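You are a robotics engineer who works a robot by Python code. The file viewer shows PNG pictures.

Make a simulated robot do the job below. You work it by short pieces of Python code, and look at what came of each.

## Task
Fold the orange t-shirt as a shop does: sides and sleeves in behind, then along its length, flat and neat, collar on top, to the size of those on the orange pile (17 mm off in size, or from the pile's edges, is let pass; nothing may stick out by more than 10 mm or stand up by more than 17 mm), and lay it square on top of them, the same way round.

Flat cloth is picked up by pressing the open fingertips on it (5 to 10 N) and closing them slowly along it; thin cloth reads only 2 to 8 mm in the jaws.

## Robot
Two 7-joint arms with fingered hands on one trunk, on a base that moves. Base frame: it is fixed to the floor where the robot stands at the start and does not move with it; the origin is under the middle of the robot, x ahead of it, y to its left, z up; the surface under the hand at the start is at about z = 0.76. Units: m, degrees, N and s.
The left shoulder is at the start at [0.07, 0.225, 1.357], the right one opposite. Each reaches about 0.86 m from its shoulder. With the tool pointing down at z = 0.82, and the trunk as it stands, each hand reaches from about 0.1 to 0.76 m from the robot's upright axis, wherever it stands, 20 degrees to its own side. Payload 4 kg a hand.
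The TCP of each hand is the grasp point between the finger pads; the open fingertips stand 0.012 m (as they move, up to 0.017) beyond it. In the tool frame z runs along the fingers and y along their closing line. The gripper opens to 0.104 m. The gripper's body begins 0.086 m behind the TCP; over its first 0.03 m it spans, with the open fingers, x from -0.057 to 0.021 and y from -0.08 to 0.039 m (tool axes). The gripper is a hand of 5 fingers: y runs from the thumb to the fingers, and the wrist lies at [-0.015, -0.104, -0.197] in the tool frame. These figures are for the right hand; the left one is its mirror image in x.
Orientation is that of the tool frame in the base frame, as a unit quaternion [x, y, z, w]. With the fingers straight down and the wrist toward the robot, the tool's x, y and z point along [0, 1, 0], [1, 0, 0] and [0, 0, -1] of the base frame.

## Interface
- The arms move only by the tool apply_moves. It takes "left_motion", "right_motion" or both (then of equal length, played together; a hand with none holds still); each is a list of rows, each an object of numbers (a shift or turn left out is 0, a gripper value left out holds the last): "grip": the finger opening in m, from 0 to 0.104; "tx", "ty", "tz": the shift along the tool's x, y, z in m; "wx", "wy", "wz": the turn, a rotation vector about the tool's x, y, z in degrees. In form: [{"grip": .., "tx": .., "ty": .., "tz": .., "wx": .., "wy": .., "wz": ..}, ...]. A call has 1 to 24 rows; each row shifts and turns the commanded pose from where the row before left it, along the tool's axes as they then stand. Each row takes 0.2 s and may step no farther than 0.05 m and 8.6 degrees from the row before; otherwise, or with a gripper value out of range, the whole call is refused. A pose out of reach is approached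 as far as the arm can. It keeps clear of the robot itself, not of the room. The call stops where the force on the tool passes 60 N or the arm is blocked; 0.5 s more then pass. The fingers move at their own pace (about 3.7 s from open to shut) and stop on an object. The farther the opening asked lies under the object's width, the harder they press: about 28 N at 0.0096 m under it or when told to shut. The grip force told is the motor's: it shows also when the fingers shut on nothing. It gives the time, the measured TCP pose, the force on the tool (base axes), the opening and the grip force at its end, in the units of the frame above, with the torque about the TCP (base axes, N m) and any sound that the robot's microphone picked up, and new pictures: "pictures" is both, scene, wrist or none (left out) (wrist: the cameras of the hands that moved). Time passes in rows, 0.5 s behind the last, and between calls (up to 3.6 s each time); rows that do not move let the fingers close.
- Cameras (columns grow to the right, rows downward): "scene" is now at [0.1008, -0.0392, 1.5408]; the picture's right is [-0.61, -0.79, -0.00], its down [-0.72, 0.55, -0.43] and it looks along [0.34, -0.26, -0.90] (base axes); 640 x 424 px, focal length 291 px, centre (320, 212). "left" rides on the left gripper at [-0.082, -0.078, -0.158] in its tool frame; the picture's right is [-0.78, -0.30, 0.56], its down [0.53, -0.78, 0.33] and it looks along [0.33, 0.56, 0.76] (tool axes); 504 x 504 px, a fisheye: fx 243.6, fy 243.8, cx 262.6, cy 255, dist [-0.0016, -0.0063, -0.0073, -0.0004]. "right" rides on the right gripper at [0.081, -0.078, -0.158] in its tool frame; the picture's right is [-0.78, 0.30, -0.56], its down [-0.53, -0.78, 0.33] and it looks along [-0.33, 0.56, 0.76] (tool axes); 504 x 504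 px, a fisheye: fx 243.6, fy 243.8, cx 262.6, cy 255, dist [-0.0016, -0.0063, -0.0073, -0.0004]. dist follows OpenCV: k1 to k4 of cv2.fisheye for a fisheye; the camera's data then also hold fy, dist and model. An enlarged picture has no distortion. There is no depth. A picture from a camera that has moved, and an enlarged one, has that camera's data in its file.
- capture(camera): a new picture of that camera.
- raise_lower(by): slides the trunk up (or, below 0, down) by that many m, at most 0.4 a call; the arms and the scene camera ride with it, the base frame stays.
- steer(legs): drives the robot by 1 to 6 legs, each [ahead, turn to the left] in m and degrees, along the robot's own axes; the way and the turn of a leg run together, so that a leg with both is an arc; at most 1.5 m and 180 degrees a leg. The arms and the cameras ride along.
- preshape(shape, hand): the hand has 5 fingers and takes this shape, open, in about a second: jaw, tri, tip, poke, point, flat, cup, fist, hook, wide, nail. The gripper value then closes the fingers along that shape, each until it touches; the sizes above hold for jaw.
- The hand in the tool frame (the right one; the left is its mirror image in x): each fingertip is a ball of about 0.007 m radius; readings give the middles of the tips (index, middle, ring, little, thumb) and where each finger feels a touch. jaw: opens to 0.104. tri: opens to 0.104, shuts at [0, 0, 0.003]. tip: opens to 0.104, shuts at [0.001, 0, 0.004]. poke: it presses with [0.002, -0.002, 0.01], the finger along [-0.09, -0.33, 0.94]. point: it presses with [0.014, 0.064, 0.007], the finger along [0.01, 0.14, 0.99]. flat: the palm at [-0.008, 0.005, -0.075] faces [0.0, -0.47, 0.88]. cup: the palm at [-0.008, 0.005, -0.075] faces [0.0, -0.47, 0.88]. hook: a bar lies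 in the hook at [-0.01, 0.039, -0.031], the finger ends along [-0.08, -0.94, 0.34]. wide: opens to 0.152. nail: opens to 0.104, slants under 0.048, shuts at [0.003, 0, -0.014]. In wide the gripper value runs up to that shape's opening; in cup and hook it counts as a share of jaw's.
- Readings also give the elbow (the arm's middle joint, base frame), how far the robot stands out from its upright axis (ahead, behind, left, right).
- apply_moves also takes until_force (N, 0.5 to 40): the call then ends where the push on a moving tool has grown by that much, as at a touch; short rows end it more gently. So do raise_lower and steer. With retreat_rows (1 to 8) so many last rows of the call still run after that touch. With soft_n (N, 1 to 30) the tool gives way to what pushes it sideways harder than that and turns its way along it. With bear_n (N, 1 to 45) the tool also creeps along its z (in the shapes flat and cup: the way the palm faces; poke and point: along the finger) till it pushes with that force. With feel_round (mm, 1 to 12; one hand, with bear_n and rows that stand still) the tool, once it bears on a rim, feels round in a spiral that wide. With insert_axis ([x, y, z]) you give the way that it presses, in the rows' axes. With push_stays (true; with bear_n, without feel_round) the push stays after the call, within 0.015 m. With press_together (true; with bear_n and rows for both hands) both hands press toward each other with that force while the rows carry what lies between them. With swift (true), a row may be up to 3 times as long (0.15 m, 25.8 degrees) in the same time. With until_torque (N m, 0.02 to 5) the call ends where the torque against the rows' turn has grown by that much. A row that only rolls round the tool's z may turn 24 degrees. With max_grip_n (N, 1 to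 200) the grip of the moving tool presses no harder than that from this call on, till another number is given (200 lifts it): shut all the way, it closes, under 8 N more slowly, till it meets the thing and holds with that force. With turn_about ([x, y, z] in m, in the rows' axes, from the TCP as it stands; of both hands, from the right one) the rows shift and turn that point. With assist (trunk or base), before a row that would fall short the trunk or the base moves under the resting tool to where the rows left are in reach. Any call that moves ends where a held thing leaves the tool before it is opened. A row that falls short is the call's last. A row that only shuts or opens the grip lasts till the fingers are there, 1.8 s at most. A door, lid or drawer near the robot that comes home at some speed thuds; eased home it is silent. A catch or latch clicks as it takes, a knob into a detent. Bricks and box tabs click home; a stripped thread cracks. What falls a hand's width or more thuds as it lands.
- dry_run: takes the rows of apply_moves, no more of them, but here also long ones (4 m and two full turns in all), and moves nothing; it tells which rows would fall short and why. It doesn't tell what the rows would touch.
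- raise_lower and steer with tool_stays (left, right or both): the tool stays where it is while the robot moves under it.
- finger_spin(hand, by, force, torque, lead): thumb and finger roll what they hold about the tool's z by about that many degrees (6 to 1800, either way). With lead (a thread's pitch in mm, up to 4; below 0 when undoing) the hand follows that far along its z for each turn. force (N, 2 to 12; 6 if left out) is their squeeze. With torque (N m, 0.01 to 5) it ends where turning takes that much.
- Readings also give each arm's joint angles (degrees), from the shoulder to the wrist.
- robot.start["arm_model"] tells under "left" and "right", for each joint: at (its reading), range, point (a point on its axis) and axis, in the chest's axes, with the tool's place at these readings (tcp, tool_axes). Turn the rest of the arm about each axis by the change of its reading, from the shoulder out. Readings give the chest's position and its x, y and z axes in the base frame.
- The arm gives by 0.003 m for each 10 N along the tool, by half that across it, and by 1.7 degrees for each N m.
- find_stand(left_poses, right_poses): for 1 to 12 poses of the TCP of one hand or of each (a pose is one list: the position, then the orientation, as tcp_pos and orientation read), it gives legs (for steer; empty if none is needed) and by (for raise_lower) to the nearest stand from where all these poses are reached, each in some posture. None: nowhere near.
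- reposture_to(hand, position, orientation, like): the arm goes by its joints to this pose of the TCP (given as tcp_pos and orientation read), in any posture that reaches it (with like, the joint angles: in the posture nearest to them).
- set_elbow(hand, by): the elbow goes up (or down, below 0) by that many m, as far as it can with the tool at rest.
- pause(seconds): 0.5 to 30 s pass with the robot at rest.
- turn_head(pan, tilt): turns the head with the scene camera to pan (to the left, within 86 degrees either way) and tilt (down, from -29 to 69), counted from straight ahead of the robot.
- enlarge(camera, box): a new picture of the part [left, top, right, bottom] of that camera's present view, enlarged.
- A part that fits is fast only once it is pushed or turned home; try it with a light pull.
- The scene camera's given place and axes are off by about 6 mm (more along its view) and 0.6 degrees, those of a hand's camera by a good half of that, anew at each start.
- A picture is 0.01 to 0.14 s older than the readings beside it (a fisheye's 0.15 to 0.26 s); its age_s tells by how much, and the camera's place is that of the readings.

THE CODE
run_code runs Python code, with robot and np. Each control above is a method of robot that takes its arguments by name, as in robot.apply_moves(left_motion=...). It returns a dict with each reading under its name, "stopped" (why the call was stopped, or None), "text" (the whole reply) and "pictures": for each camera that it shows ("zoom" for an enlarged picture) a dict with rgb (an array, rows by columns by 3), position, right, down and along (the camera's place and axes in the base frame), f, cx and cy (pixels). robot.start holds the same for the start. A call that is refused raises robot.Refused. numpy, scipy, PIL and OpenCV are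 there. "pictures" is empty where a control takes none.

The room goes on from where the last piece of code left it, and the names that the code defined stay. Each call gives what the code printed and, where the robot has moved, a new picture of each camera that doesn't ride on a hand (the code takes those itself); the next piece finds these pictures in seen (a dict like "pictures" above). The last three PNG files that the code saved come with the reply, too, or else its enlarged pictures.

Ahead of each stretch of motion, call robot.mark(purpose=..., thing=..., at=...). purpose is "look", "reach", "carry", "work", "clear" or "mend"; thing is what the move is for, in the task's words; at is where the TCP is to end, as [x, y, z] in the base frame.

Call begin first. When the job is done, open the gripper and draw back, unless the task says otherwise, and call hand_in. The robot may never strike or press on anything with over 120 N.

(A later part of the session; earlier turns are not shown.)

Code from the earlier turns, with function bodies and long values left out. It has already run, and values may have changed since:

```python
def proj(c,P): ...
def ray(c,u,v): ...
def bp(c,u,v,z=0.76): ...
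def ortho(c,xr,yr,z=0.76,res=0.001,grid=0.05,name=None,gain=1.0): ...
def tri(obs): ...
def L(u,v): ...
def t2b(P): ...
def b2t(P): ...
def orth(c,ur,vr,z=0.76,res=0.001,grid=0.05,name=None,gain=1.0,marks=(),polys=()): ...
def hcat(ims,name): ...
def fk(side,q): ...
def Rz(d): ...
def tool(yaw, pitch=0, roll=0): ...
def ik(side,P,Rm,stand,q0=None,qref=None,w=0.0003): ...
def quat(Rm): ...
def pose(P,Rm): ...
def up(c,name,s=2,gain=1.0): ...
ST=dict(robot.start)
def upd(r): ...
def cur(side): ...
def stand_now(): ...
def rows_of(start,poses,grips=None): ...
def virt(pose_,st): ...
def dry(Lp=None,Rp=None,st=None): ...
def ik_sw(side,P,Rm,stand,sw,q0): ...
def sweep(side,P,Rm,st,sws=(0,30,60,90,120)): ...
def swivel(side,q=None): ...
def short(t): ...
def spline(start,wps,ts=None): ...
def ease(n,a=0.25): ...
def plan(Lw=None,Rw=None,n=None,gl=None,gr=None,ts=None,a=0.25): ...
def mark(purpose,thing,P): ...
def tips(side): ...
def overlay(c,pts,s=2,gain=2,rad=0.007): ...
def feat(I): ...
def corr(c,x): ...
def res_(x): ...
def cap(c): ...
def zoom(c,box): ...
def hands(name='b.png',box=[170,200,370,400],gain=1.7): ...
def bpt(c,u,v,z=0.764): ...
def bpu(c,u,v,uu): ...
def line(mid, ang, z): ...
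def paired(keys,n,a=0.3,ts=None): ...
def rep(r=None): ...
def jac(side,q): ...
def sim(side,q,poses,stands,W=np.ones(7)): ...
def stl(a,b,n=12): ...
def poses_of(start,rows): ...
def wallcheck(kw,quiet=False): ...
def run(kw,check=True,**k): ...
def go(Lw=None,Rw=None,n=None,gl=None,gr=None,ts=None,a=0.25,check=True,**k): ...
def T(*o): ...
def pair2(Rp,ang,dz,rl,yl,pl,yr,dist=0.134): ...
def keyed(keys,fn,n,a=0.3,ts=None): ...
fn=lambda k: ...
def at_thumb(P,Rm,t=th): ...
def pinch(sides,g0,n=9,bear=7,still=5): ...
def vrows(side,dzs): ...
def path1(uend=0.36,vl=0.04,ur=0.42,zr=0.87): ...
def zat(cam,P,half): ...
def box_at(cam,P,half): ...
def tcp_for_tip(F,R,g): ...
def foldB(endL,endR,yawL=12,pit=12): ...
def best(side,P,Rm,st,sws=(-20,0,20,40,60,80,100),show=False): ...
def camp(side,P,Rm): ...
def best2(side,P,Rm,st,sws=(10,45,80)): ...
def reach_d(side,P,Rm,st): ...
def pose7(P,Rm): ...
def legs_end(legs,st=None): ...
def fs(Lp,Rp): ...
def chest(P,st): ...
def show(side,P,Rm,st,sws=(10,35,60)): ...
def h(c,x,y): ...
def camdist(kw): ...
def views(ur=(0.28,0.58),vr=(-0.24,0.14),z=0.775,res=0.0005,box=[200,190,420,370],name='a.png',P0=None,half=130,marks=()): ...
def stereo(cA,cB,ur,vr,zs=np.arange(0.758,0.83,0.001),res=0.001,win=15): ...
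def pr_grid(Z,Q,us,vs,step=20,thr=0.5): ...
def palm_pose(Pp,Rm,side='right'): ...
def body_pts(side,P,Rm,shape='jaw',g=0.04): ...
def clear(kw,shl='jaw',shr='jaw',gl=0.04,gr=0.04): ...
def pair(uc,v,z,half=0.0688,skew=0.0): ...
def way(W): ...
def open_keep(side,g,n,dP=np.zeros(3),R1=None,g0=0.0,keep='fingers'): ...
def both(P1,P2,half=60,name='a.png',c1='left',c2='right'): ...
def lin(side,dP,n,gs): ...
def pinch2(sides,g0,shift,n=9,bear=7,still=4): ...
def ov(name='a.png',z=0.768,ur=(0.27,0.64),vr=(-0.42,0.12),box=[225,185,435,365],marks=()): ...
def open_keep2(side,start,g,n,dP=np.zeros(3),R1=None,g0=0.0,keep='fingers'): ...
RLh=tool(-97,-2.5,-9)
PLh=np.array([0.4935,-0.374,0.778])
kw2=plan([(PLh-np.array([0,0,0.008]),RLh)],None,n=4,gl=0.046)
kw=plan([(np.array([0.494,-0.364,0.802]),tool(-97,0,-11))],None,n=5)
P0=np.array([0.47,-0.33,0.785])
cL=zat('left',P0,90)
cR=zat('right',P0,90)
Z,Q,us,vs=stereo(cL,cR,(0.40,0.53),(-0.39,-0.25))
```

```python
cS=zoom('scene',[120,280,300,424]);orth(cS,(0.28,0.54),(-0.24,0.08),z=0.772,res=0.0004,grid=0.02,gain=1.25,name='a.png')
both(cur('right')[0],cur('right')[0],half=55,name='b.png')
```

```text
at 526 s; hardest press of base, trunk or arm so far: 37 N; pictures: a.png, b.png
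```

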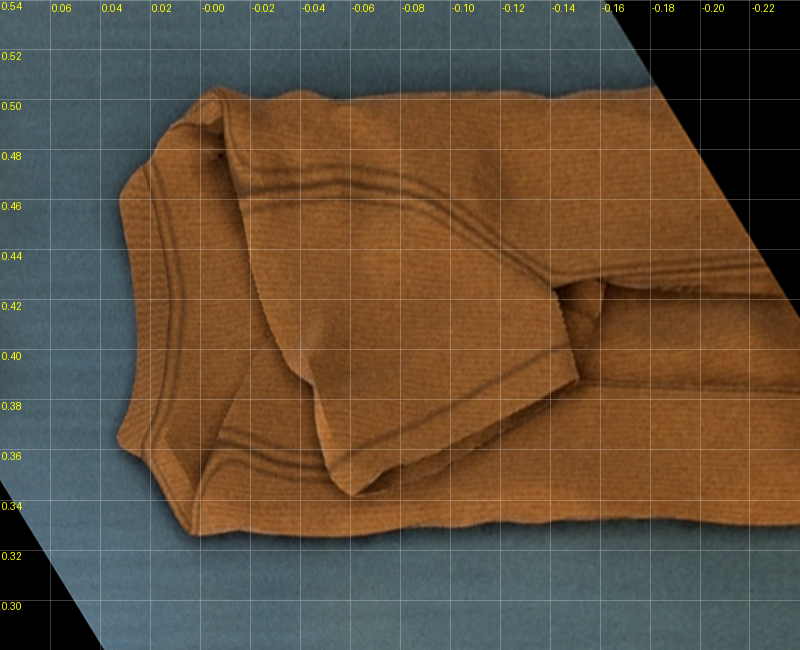

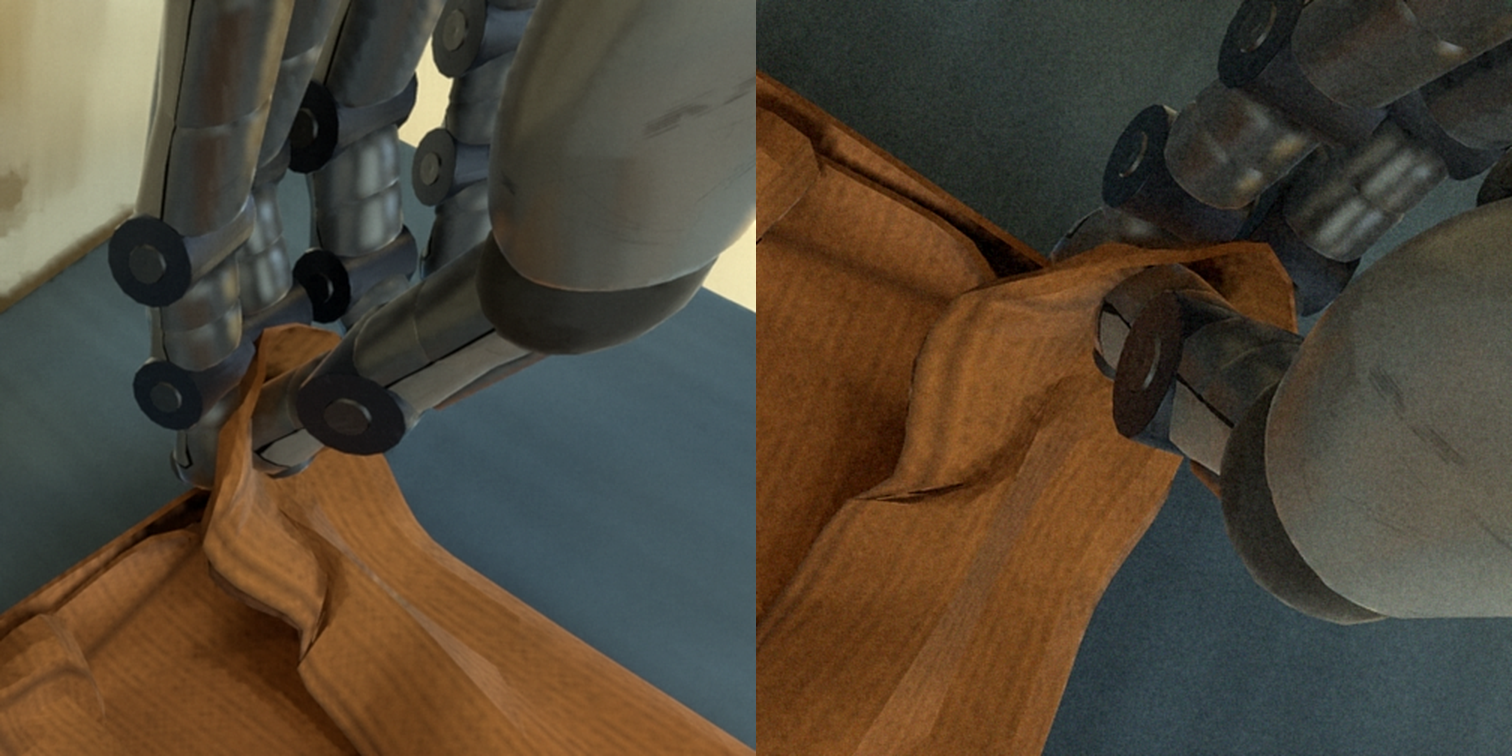

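```python
Lw=[(np.array([0.494,-0.335,0.842]),tool(-96,2,-11)),(np.array([0.491,-0.285,0.886]),tool(-94,4,-11)),(np.array([0.488,-0.21,0.912]),tool(-92,6,-11))]
Rw=[(np.array([0.360,-0.342,0.844]),tool(-77,3,12)),(np.array([0.357,-0.290,0.887]),tool(-71,4,12)),(np.array([0.354,-0.213,0.912]),tool(-64,5,12))]
kw=plan(Lw,Rw,n=14,ts=[0,0.3,0.62,1])
print(clear(kw,gl=0,gr=0),camdist(kw));print(robot.dry_run(**kw)['text'][:100])
st0=stand_now();sts=[(st0[0],st0[1],a,st0[3]) for a in np.linspace(st0[2],-18,12)]
Lw2=[(np.array([0.486,-0.125,0.897]),tool(-90,10,-10)),(np.array([0.485,-0.055,0.853]),tool(-89,15,-9)),(np.array([0.484,-0.02,0.803]),tool(-88,18,-8))]
Rw2=[(np.array([0.352,-0.127,0.897]),tool(-60,6,13)),(np.array([0.351,-0.057,0.853]),tool(-57,7,14)),(np.array([0.350,-0.02,0.803]),tool(-55,8,14))]
for s,w,w2 in(('left',Lw,Lw2),('right',Rw,Rw2)):
    ps=poses_of(cur(s),kw[s+'_motion']);q,el=sim(s,ST[s+'_joint angles'],ps,[st0]*len(ps));q2,el2=sim(s,q,[w[-1]]*12,sts)
    f=spline(w[-1],w2);q3,el3=sim(s,q2,[f(x) for x in np.linspace(0,1,12)],[sts[-1]]*12)
    print(s,np.round(q),np.round(q2),np.round(q3),np.round(chest(el[-1],st0),2),np.round(chest(el2[-1],sts[-1]),2),np.round(chest(el3[-1],sts[-1]),2))
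```

```text
[0.013 0.013 0.014 0.016 0.019 0.021 0.024 0.027 0.029 0.032 0.035 0.037 0.038 0.039] [0.062 0.062 0.064 0.065 0.067 0.07  0.072 0.075 0.077 0.08  0.083 0.085 0.086 0.086]
every row is in reach
left fingertips at the last pose, as now bent (base frame): [[0.374, -0.372, 0
left [ 52.  56. -70.  98.  86. -39. -10.] [ 62.   9. -75.  64.  91. -52. -30.] [ 36.  38. -65.  82. 105. -38. -61.] [ 0.23  0.49 -0.12] [ 0.36  0.26 -0.15] [ 0.24  0.41 -0.21]
right [ 18.  -3. -57. 107. -24. -96.  70.] [   5.   17.  -38.  129.  -26. -106.   79.] [  1.   2. -64. 103. -45. -94.  98.] [ 0.18 -0.19 -0.31] [ 0.11 -0.31 -0.32] [ 0.08 -0.22 -0.33]
at 526 s; hardest press of base, trunk or arm so far: 37 N; pictures: scene
```

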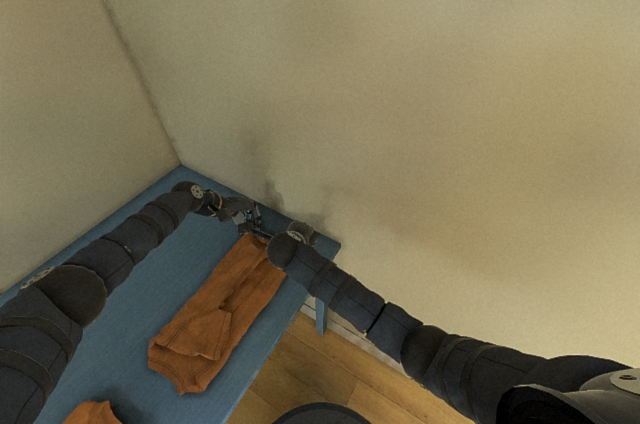

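```python
mark('work','orange t-shirt, length fold',[0.350,-0.02,0.80])
r=run(kw)
cs=views(ur=(0.28,0.60),vr=(-0.32,0.10),box=[110,240,330,424],z=0.772)
up(cs[0],'a.png',2,1.25)
```

```text
pred elbow min v -0.235 z 0.958, wrist min v -0.267 [ 18.  -3. -57. 107. -24. -96.  70.]
t 529.4 stopped: None stand [ -0.001   0.064 -48.507   1.266]
  l [ 0.4873 -0.2099  0.9116] yaw -91.8 tilt 12.7 w 0.0017 gf 12.3 F [2.1 0.7 1.2] elb [0.518 0.216 1.148] q [ 51.  56. -70.  98.  86. -39. -10.]
  r [ 0.3538 -0.2131  0.9119] yaw -63.9 tilt 13.0 w 0.0014 gf 12.3 F [-0.5 -0.9 -0.4] elb [-0.016 -0.222  0.964] q [ 22.  -1. -61. 107. -20. -98.  75.]
  !! hardest press of base, trunk or arm so far: 37 N
at 529 s; hardest press of base, trunk or arm so far: 37 N; pictures: scene, b.png, c.png, a.png
```

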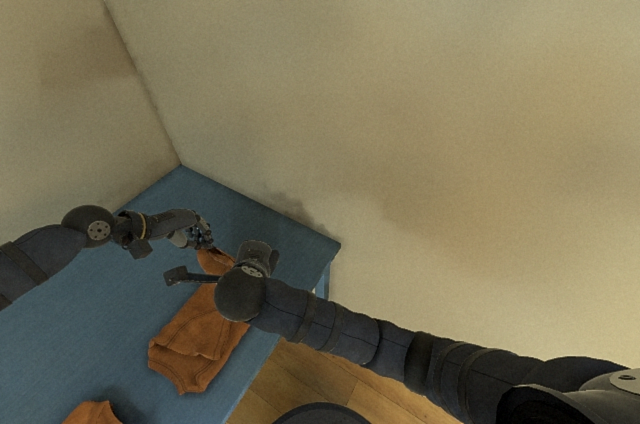

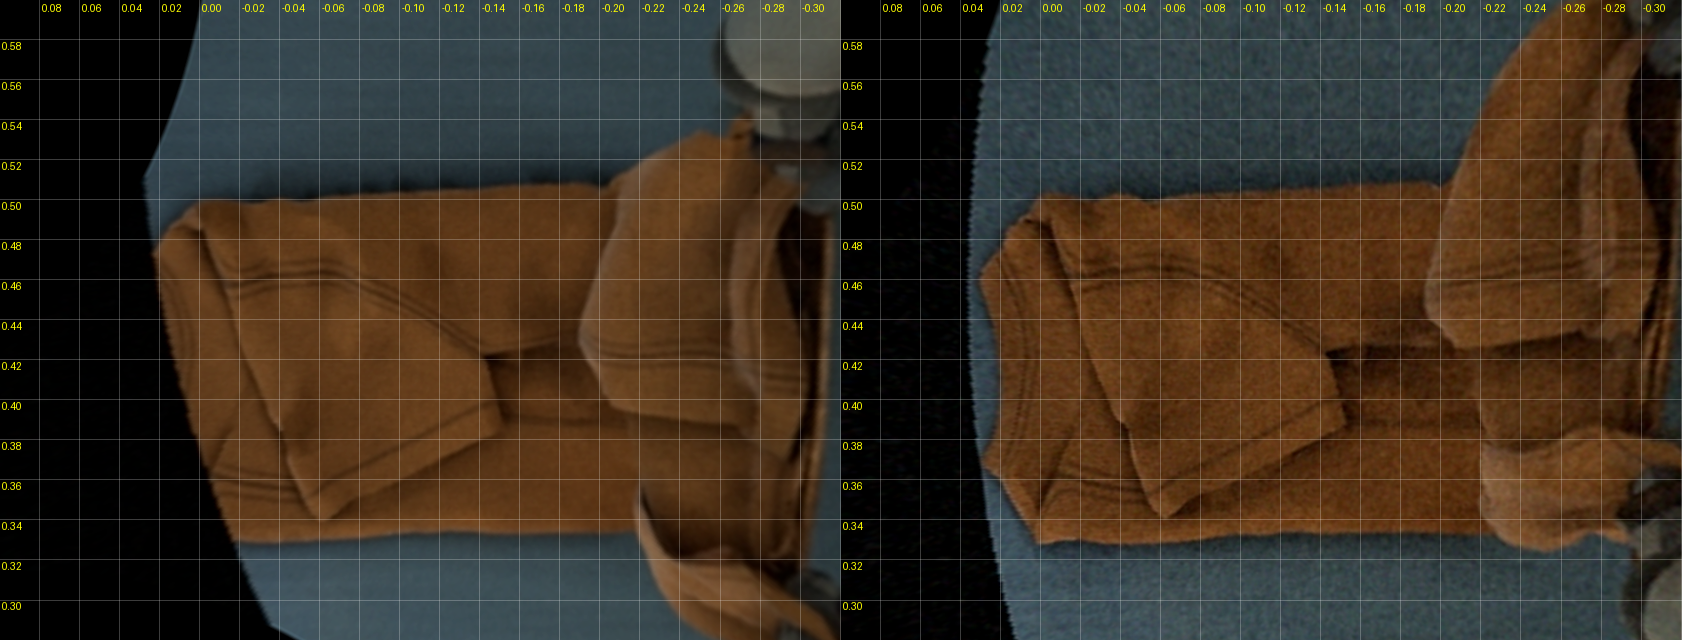

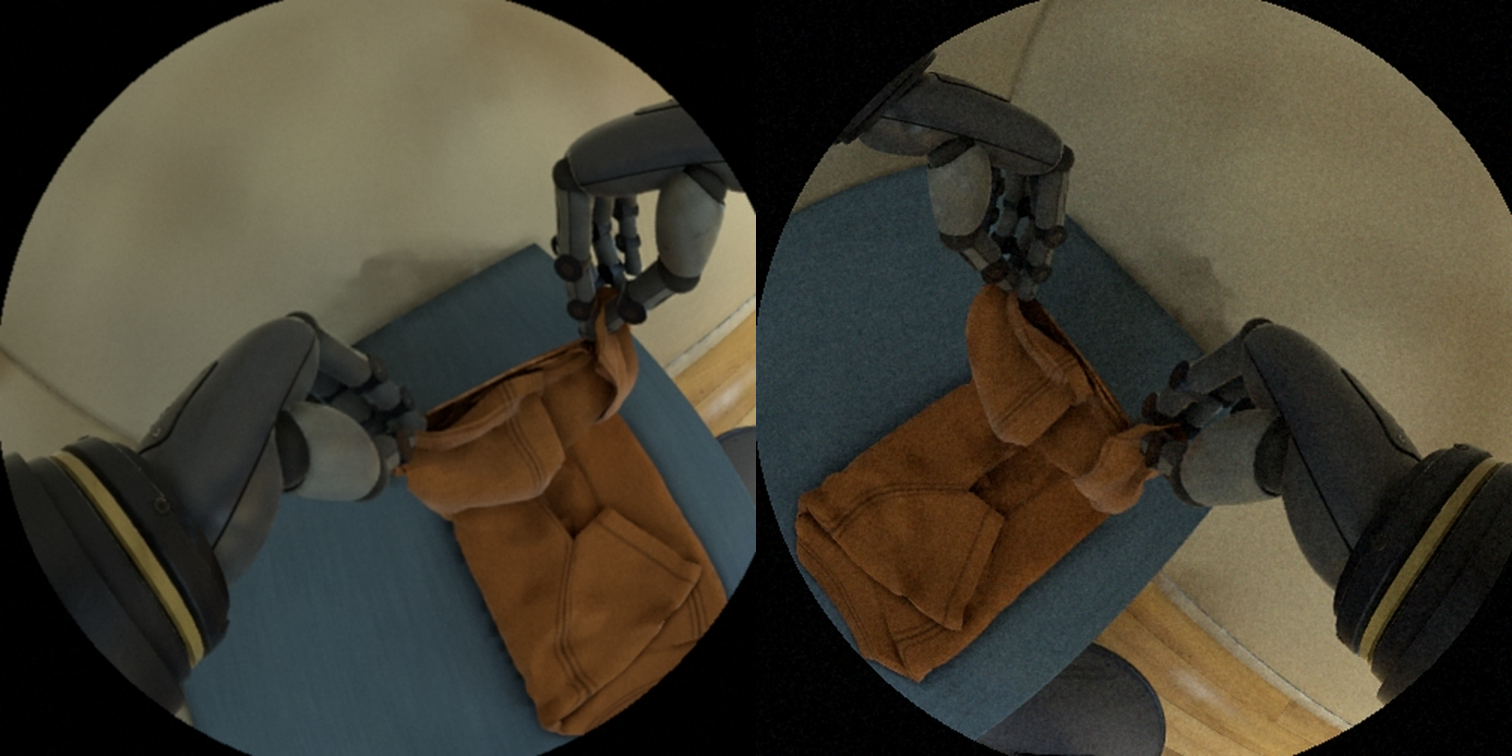

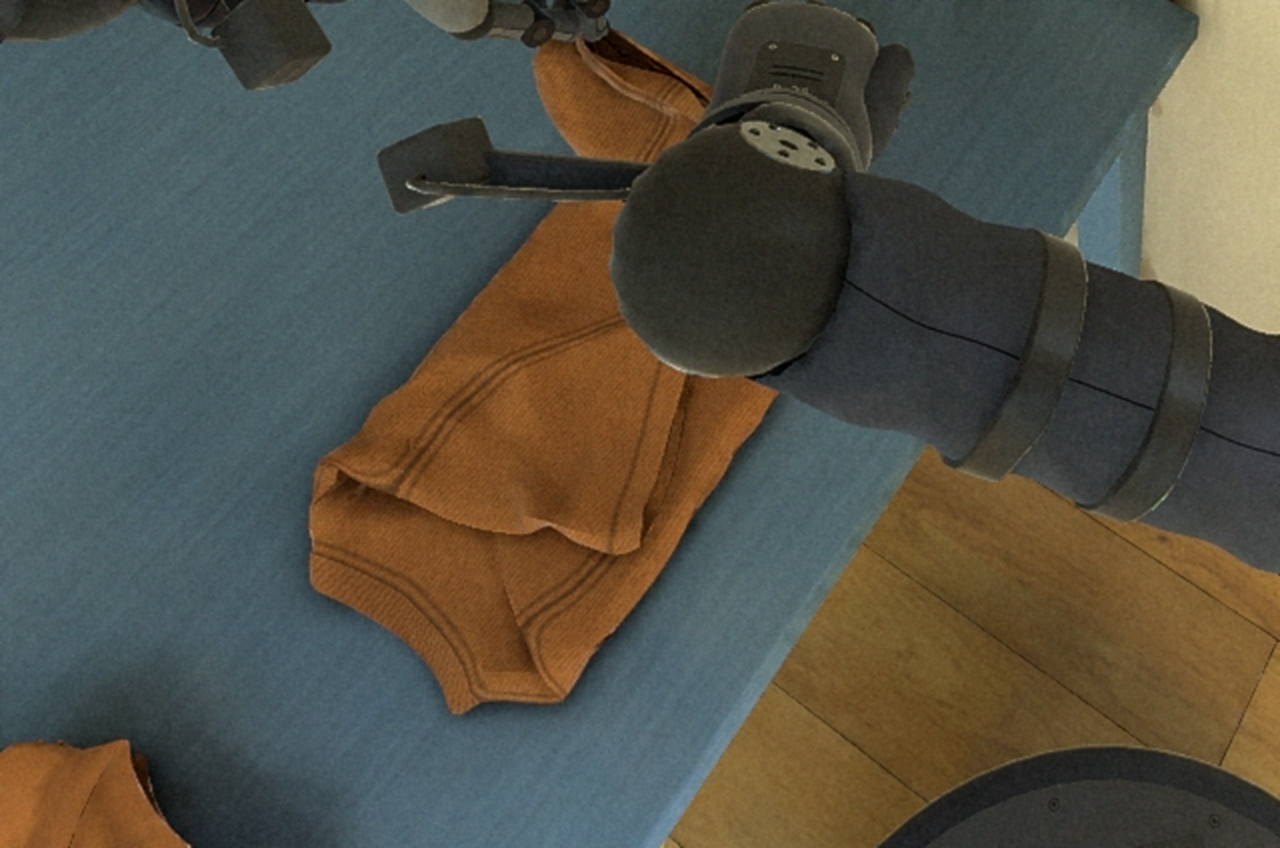

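```python
P0=np.array([0.37,-0.2,0.86])
both(P0,P0,half=75)
P1=np.array([0.46,-0.2,0.86])
both(P1,P1,half=75,name='b.png')
```

```text
at 529 s; hardest press of base, trunk or arm so far: 37 N; pictures: a.png, b.png
```

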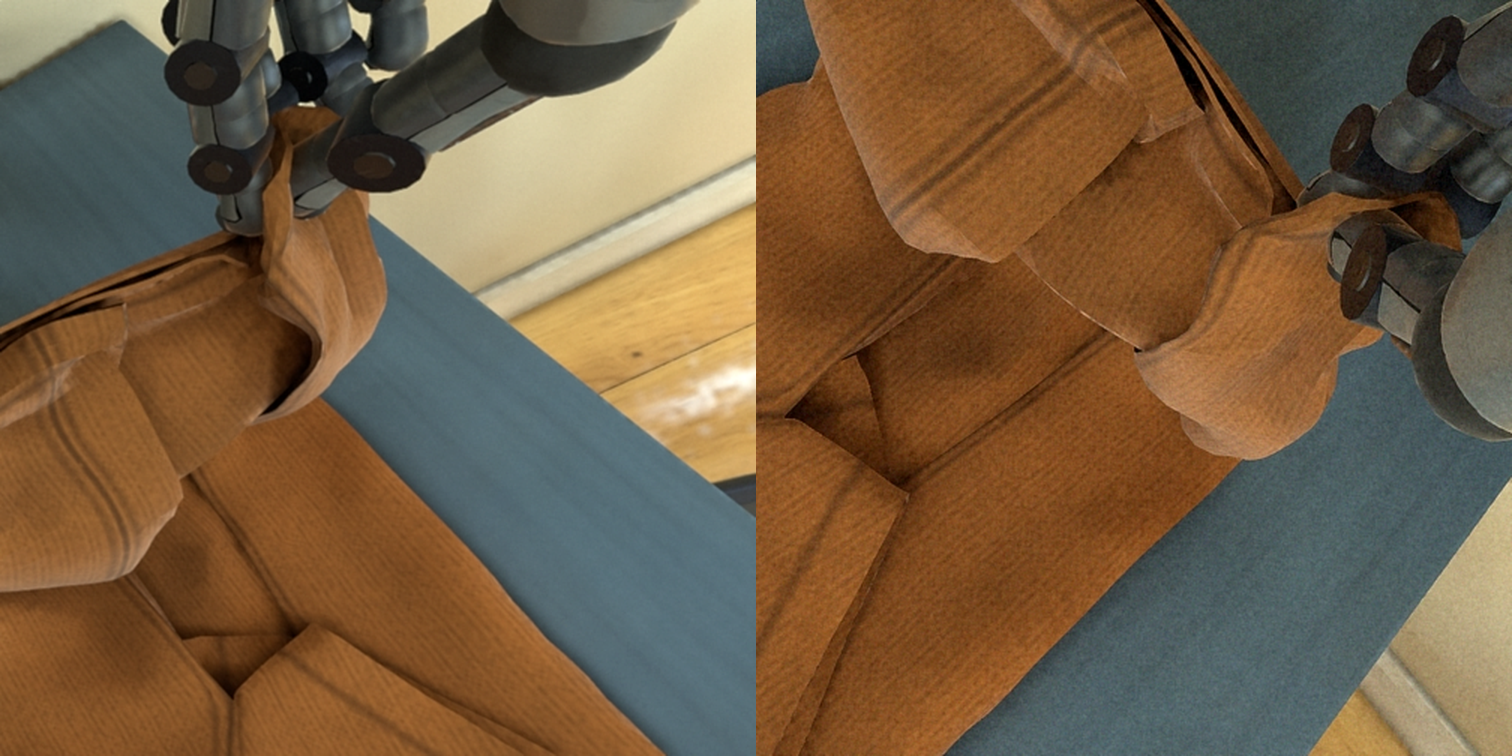

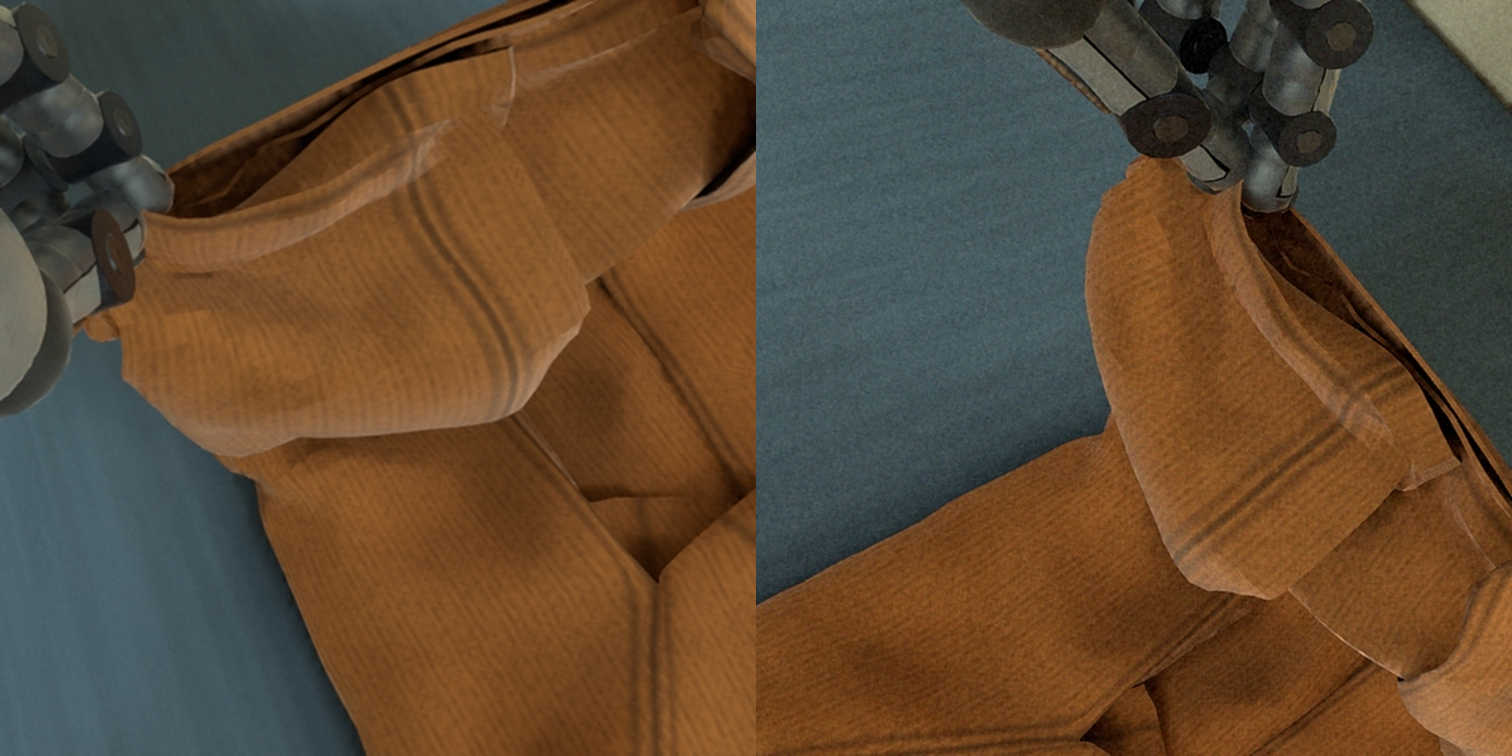

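```python
r=robot.steer(legs=[[0,31]],tool_stays='both');rep(r)
Lw2=[(np.array([0.486,-0.125,0.903]),tool(-90,10,-10)),(np.array([0.485,-0.06,0.868]),tool(-89,14,-9)),(np.array([0.484,-0.028,0.825]),tool(-88,16,-8))]
Rw2=[(np.array([0.352,-0.127,0.903]),tool(-60,6,13)),(np.array([0.351,-0.062,0.868]),tool(-58,7,14)),(np.array([0.350,-0.03,0.825]),tool(-56,8,14))]
kw=plan(Lw2,Rw2,n=14,ts=[0,0.36,0.7,1])
print(clear(kw,gl=0,gr=0),camdist(kw));print(robot.dry_run(**kw)['text'][:200])
cs=views(ur=(0.28,0.60),vr=(-0.32,0.10),box=[210,200,420,380],z=0.772)
```

```text
t 534.6 stopped: None stand [ -0.001   0.064 -17.248   1.266]
  l [ 0.4885 -0.2088  0.9114] yaw -91.6 tilt 12.8 w 0.0017 gf 12.5 F [0.7 1.8 1. ] elb [0.422 0.197 1.117] q [ 62.   8. -75.  64.  91. -52. -30.]
  r [ 0.3551 -0.2109  0.9115] yaw -63.5 tilt 12.9 w 0.0014 gf 12.7 F [ 1.3  1.4 -0.4] elb [ 0.024 -0.291  0.959] q [   8.   21.  -42.  130.  -22. -108.   85.]
  !! hardest press of base, trunk or arm so far: 37 N
[0.039 0.04  0.041 0.042 0.044 0.045 0.047 0.048 0.049 0.05  0.051 0.051 0.051 0.051] [0.086 0.087 0.088 0.089 0.091 0.092 0.094 0.095 0.096 0.097 0.097 0.097 0.097 0.097]
every row is in reach
left fingertips at the last pose, as now bent (base frame): [[0.434, -0.199, 0.825], [0.453, -0.202, 0.823], [0.47, -0.203, 0.822], [0.486, -0.208, 0.833], [0.443, -0.195, 0.828]
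at 535 s; hardest press of base, trunk or arm so far: 37 N; pictures: scene, b.png, a.png, c.png
```

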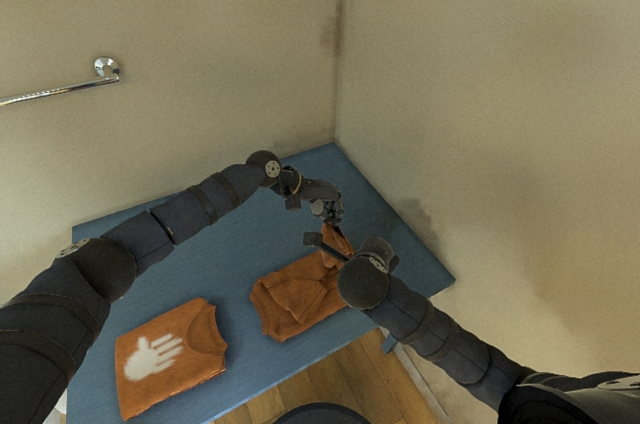

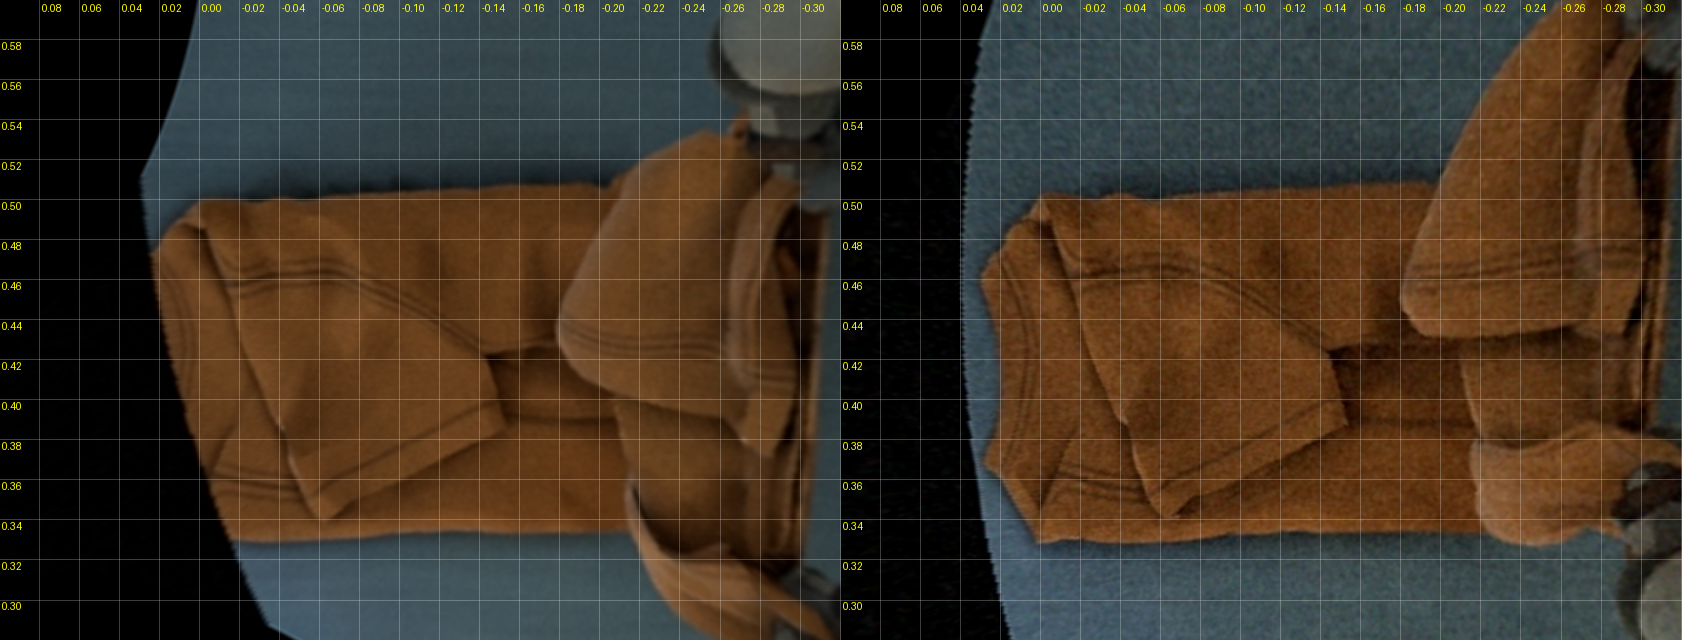

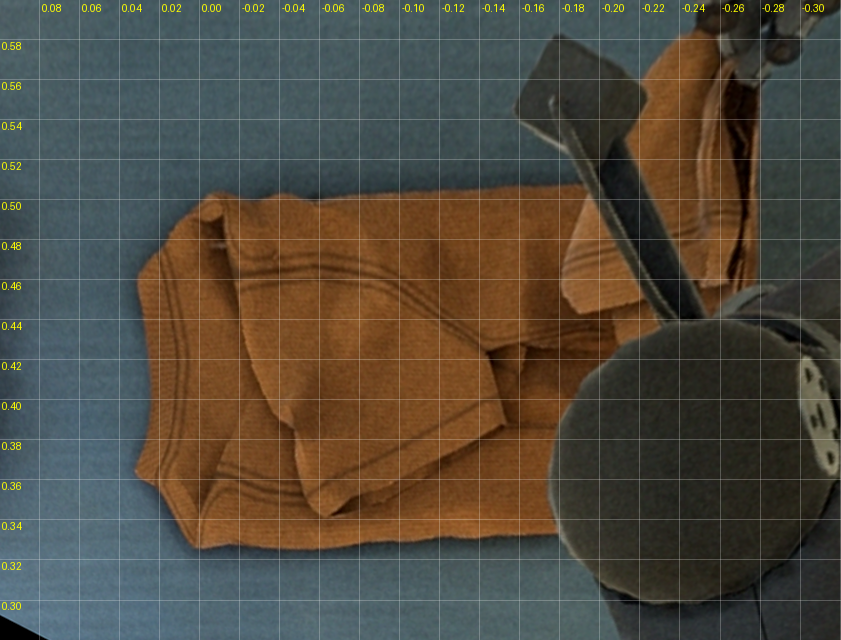

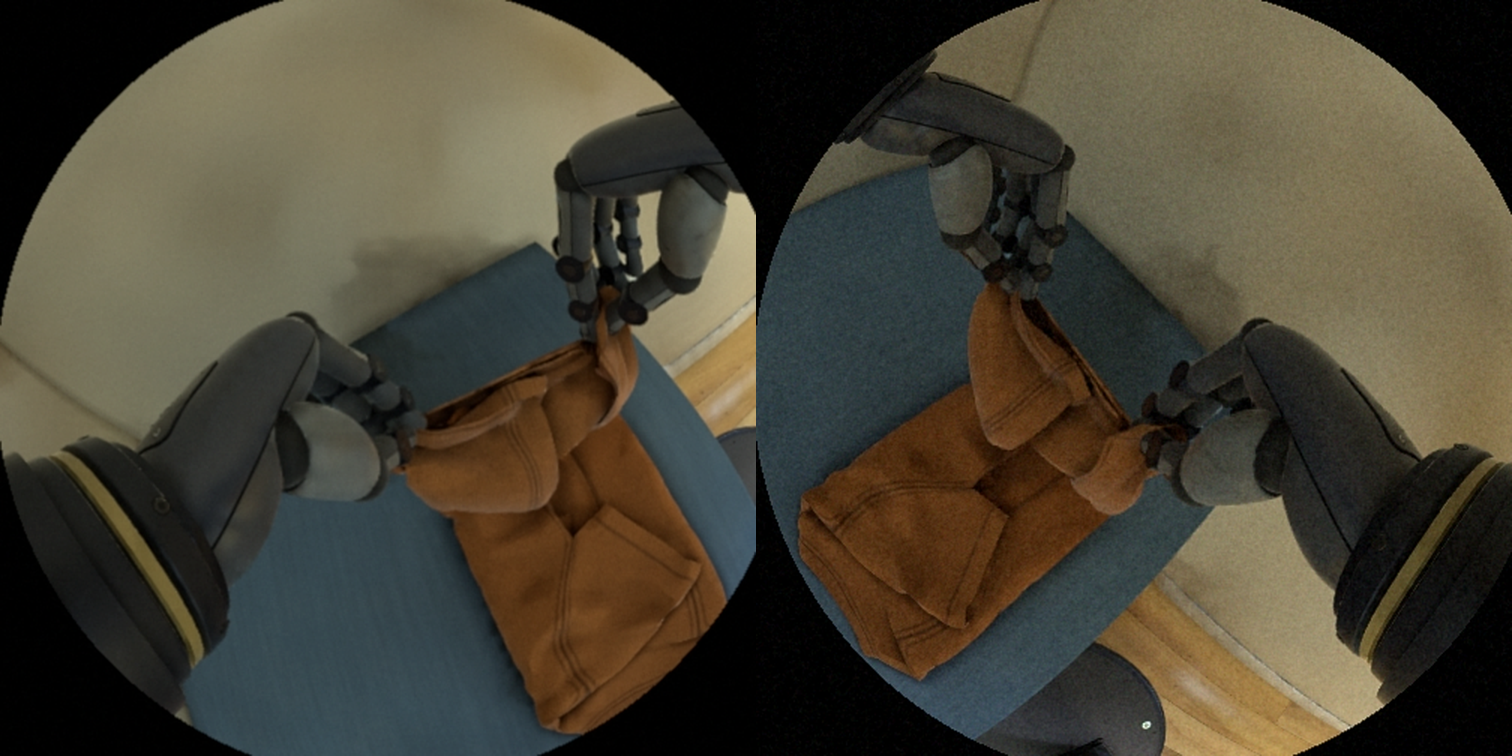

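```python
Lw2=[(np.array([0.4865,-0.125,0.910]),tool(-90,10,-10)),(np.array([0.485,-0.065,0.874]),tool(-89,14,-9)),(np.array([0.484,-0.033,0.826]),tool(-88,16,-8))]
Rw2=[(np.array([0.352,-0.125,0.910]),tool(-60,6,13)),(np.array([0.350,-0.063,0.874]),tool(-58,7,14)),(np.array([0.349,-0.03,0.826]),tool(-56,8,14))]
kw=plan(Lw2,Rw2,n=14,ts=[0,0.37,0.69,1])
r=run(kw)
cs=views(ur=(0.28,0.56),vr=(-0.26,0.08),box=[210,200,420,380],z=0.78)
```

```text
pred elbow min v -0.290 z 0.938, wrist min v -0.125 [   5.    5.  -67.  107.  -41. -101.  100.]
t 537.8 stopped: None stand [ -0.001   0.064 -17.285   1.266]
  l [ 0.4839 -0.0329  0.8256] yaw -88.2 tilt 17.5 w 0.0017 gf 13.1 F [0.3 0.6 0.1] elb [0.366 0.377 1.064] q [ 41.  37. -68.  85.  99. -39. -51.]
  r [ 0.3485 -0.0296  0.8258] yaw -56.1 tilt 16.0 w 0.0011 gf 13.5 F [ 0.5 -0.6  1.2] elb [ 0.009 -0.172  0.935] q [  0.   3. -62. 108. -46. -97.  95.]
  !! hardest press of base, trunk or arm so far: 37 N
at 538 s; hardest press of base, trunk or arm so far: 37 N; pictures: scene, b.png, a.png, c.png
```

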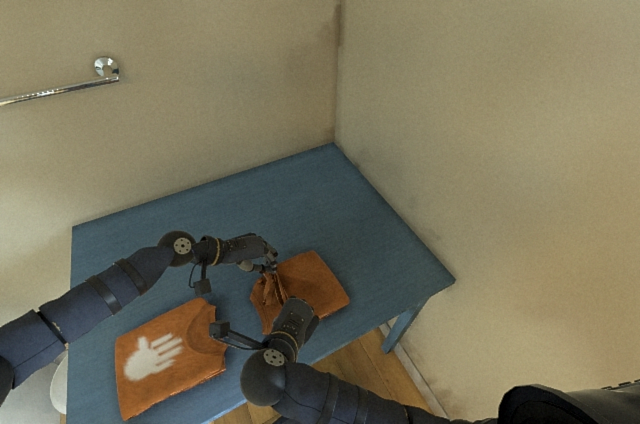

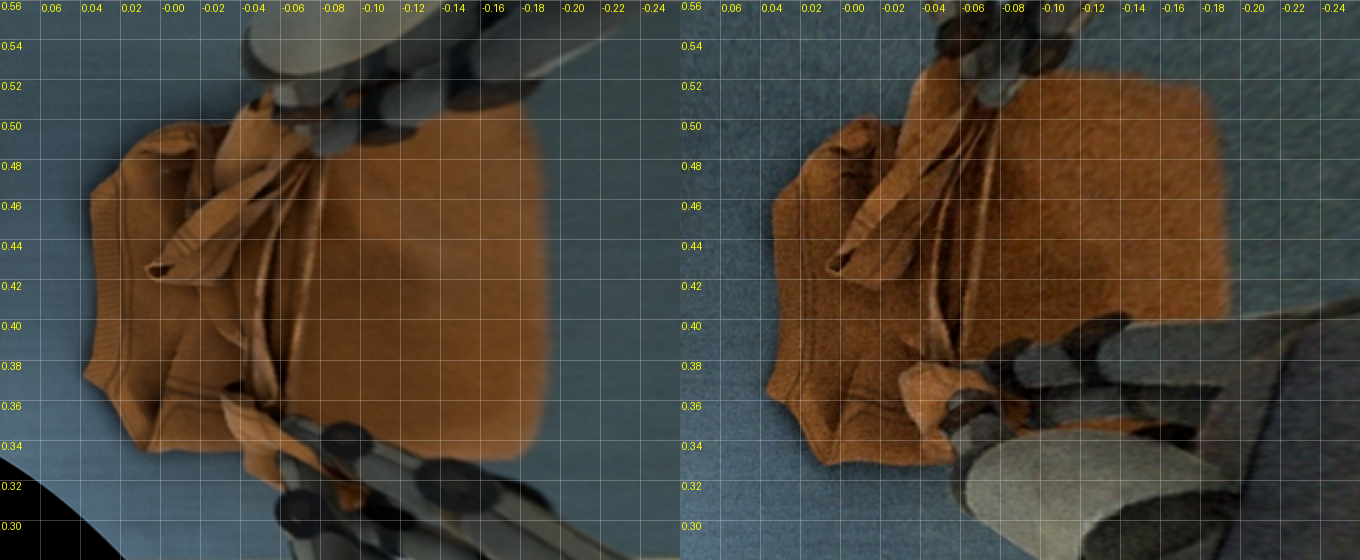

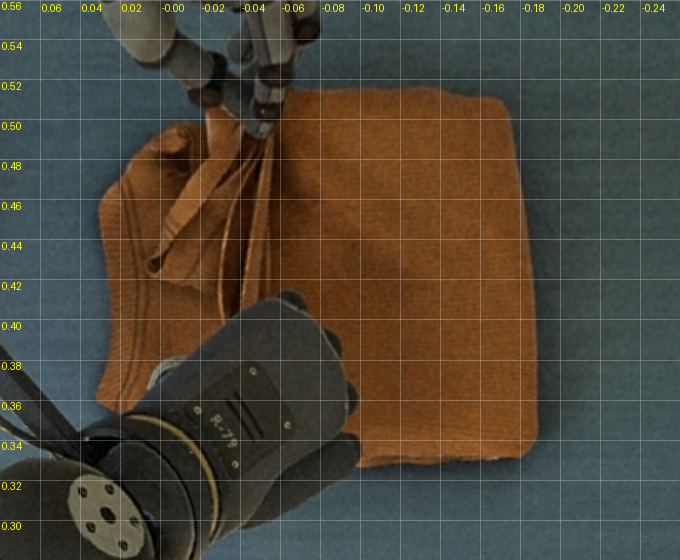

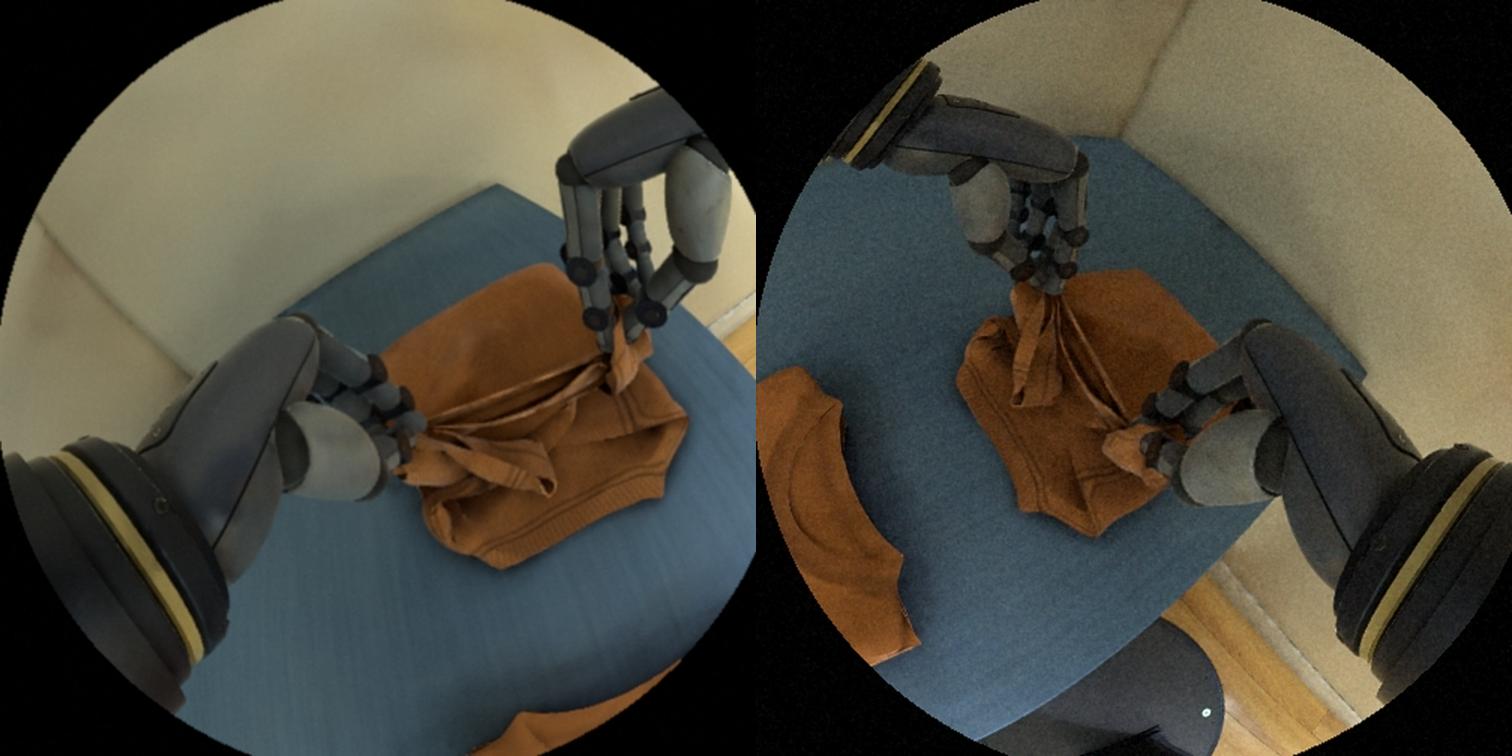

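```python
P0=np.array([0.42,-0.05,0.79])
cL=zat('left',P0,100);cR=zat('right',P0,100);cS=zat('scene',P0,45)
Z,Q,us,vs=stereo(cL,cR,(0.32,0.52),(-0.19,0.04));pr_grid(Z,Q,us,vs,step=10,thr=0.55)
up(cL,'a.png',2,1.3);up(cR,'b.png',2,1.5);up(cS,'c.png',2,1.25)
```

```text
u\v  0.03  0.02  0.01  0.00 -0.01 -0.02 -0.03 -0.04 -0.05 -0.06 -0.07 -0.08 -0.09 -0.10 -0.11 -0.12 -0.13 -0.14 -0.15 -0.16 -0.17 -0.18 -0.19
 0.515    33    32    32     .     .     .     .     .     .     .     .     .     .     .     .     .     .     .     .     .     .     .     .
 0.505    36    34     .    14     .     .     .     .     .     .     .     .     .     .     .     .     .     .     .     .     .     .     .
 0.495    37    35    14    16    23     .    27     .     .     .     .     .     .     .     .     .     .     .     .     .     .     .     .
 0.485     .    12    13    17    18    17    23    22     .     .     .     .     .     .     .     .     .     .     .     .     .     .     .
 0.475     .    11    12    18    17    19    22    21     .     .     .     .     .     .     .     .     .     .     .     .     .     .     .
 0.465     8     8    10    -1    14     .    47    47    49    49    49     .     .     .     .     .     .     .     .     .     .     .     .
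 0.455    -2    -2     3     3     .     .    46    47    49    50    48     .     .     .     .     .     .     .     .     .     .     .     .
 0.445     0     3     3    34    37    41     .    42    52    50    48     .     .     .     .     .     .     .     .     .     .     .     .
 0.435    -2     1     1     .    39     .    27    25    41    48    45     .     .     .     .     .     .     .     .     .     .     .     .
 0.425    -2     1     0    25    28     .    26    43    39    47    43     .     .     .     .     .     .     .     .     .     .     .     .
 0.415    -1    -1     0    25    24     .    24    41    38    47    42     .     .     .     .     .     .     .     .     .     .     .     .
 0.405    -1    -1     0    -2     1     .    45    40    49    47     6    -2     .     .     .     .     .     .     .     .     .     .     .
 0.395    -2    -2    -2    -2    -1     3    13    13    50    46     .     .     .     .     .     .     .     .     .     .     .     .     .
 0.385    -1    -2     2     1     4     5    60    52    49    43     .     .     .     .     .     .     .     .     .     .     .     .     .
 0.375     1     1     6     6     5     9     .    55    48     .     .     .     .     .     .     .     .     .     .     .     .     .     .
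 0.365     .     .     7    11    11    12     .     .     .     .     .     .     .     .     .     .     .     .     .     .     .     .     .
 0.355     .     .     .    12     9    12    37     .     .     .     .     .     .     .     .     .     .     .     .     .     .     .     .
 0.345     .     .     .    -2     9    11    36     .     .     .     .     .     .     .     .     .     .     .     .     .     .     .     .
 0.335     .     .    -2    -2    -2     7     7     6     .     .     .     .     .     .     .     .     .     .     .     .     .     .     .
 0.325    -2    -2    -2    -2    -2     .     7     6     4     .     .     .     .     .     .     .     .     .     .     .     .     .     .
at 538 s; hardest press of base, trunk or arm so far: 37 N; pictures: a.png, b.png, c.png
```

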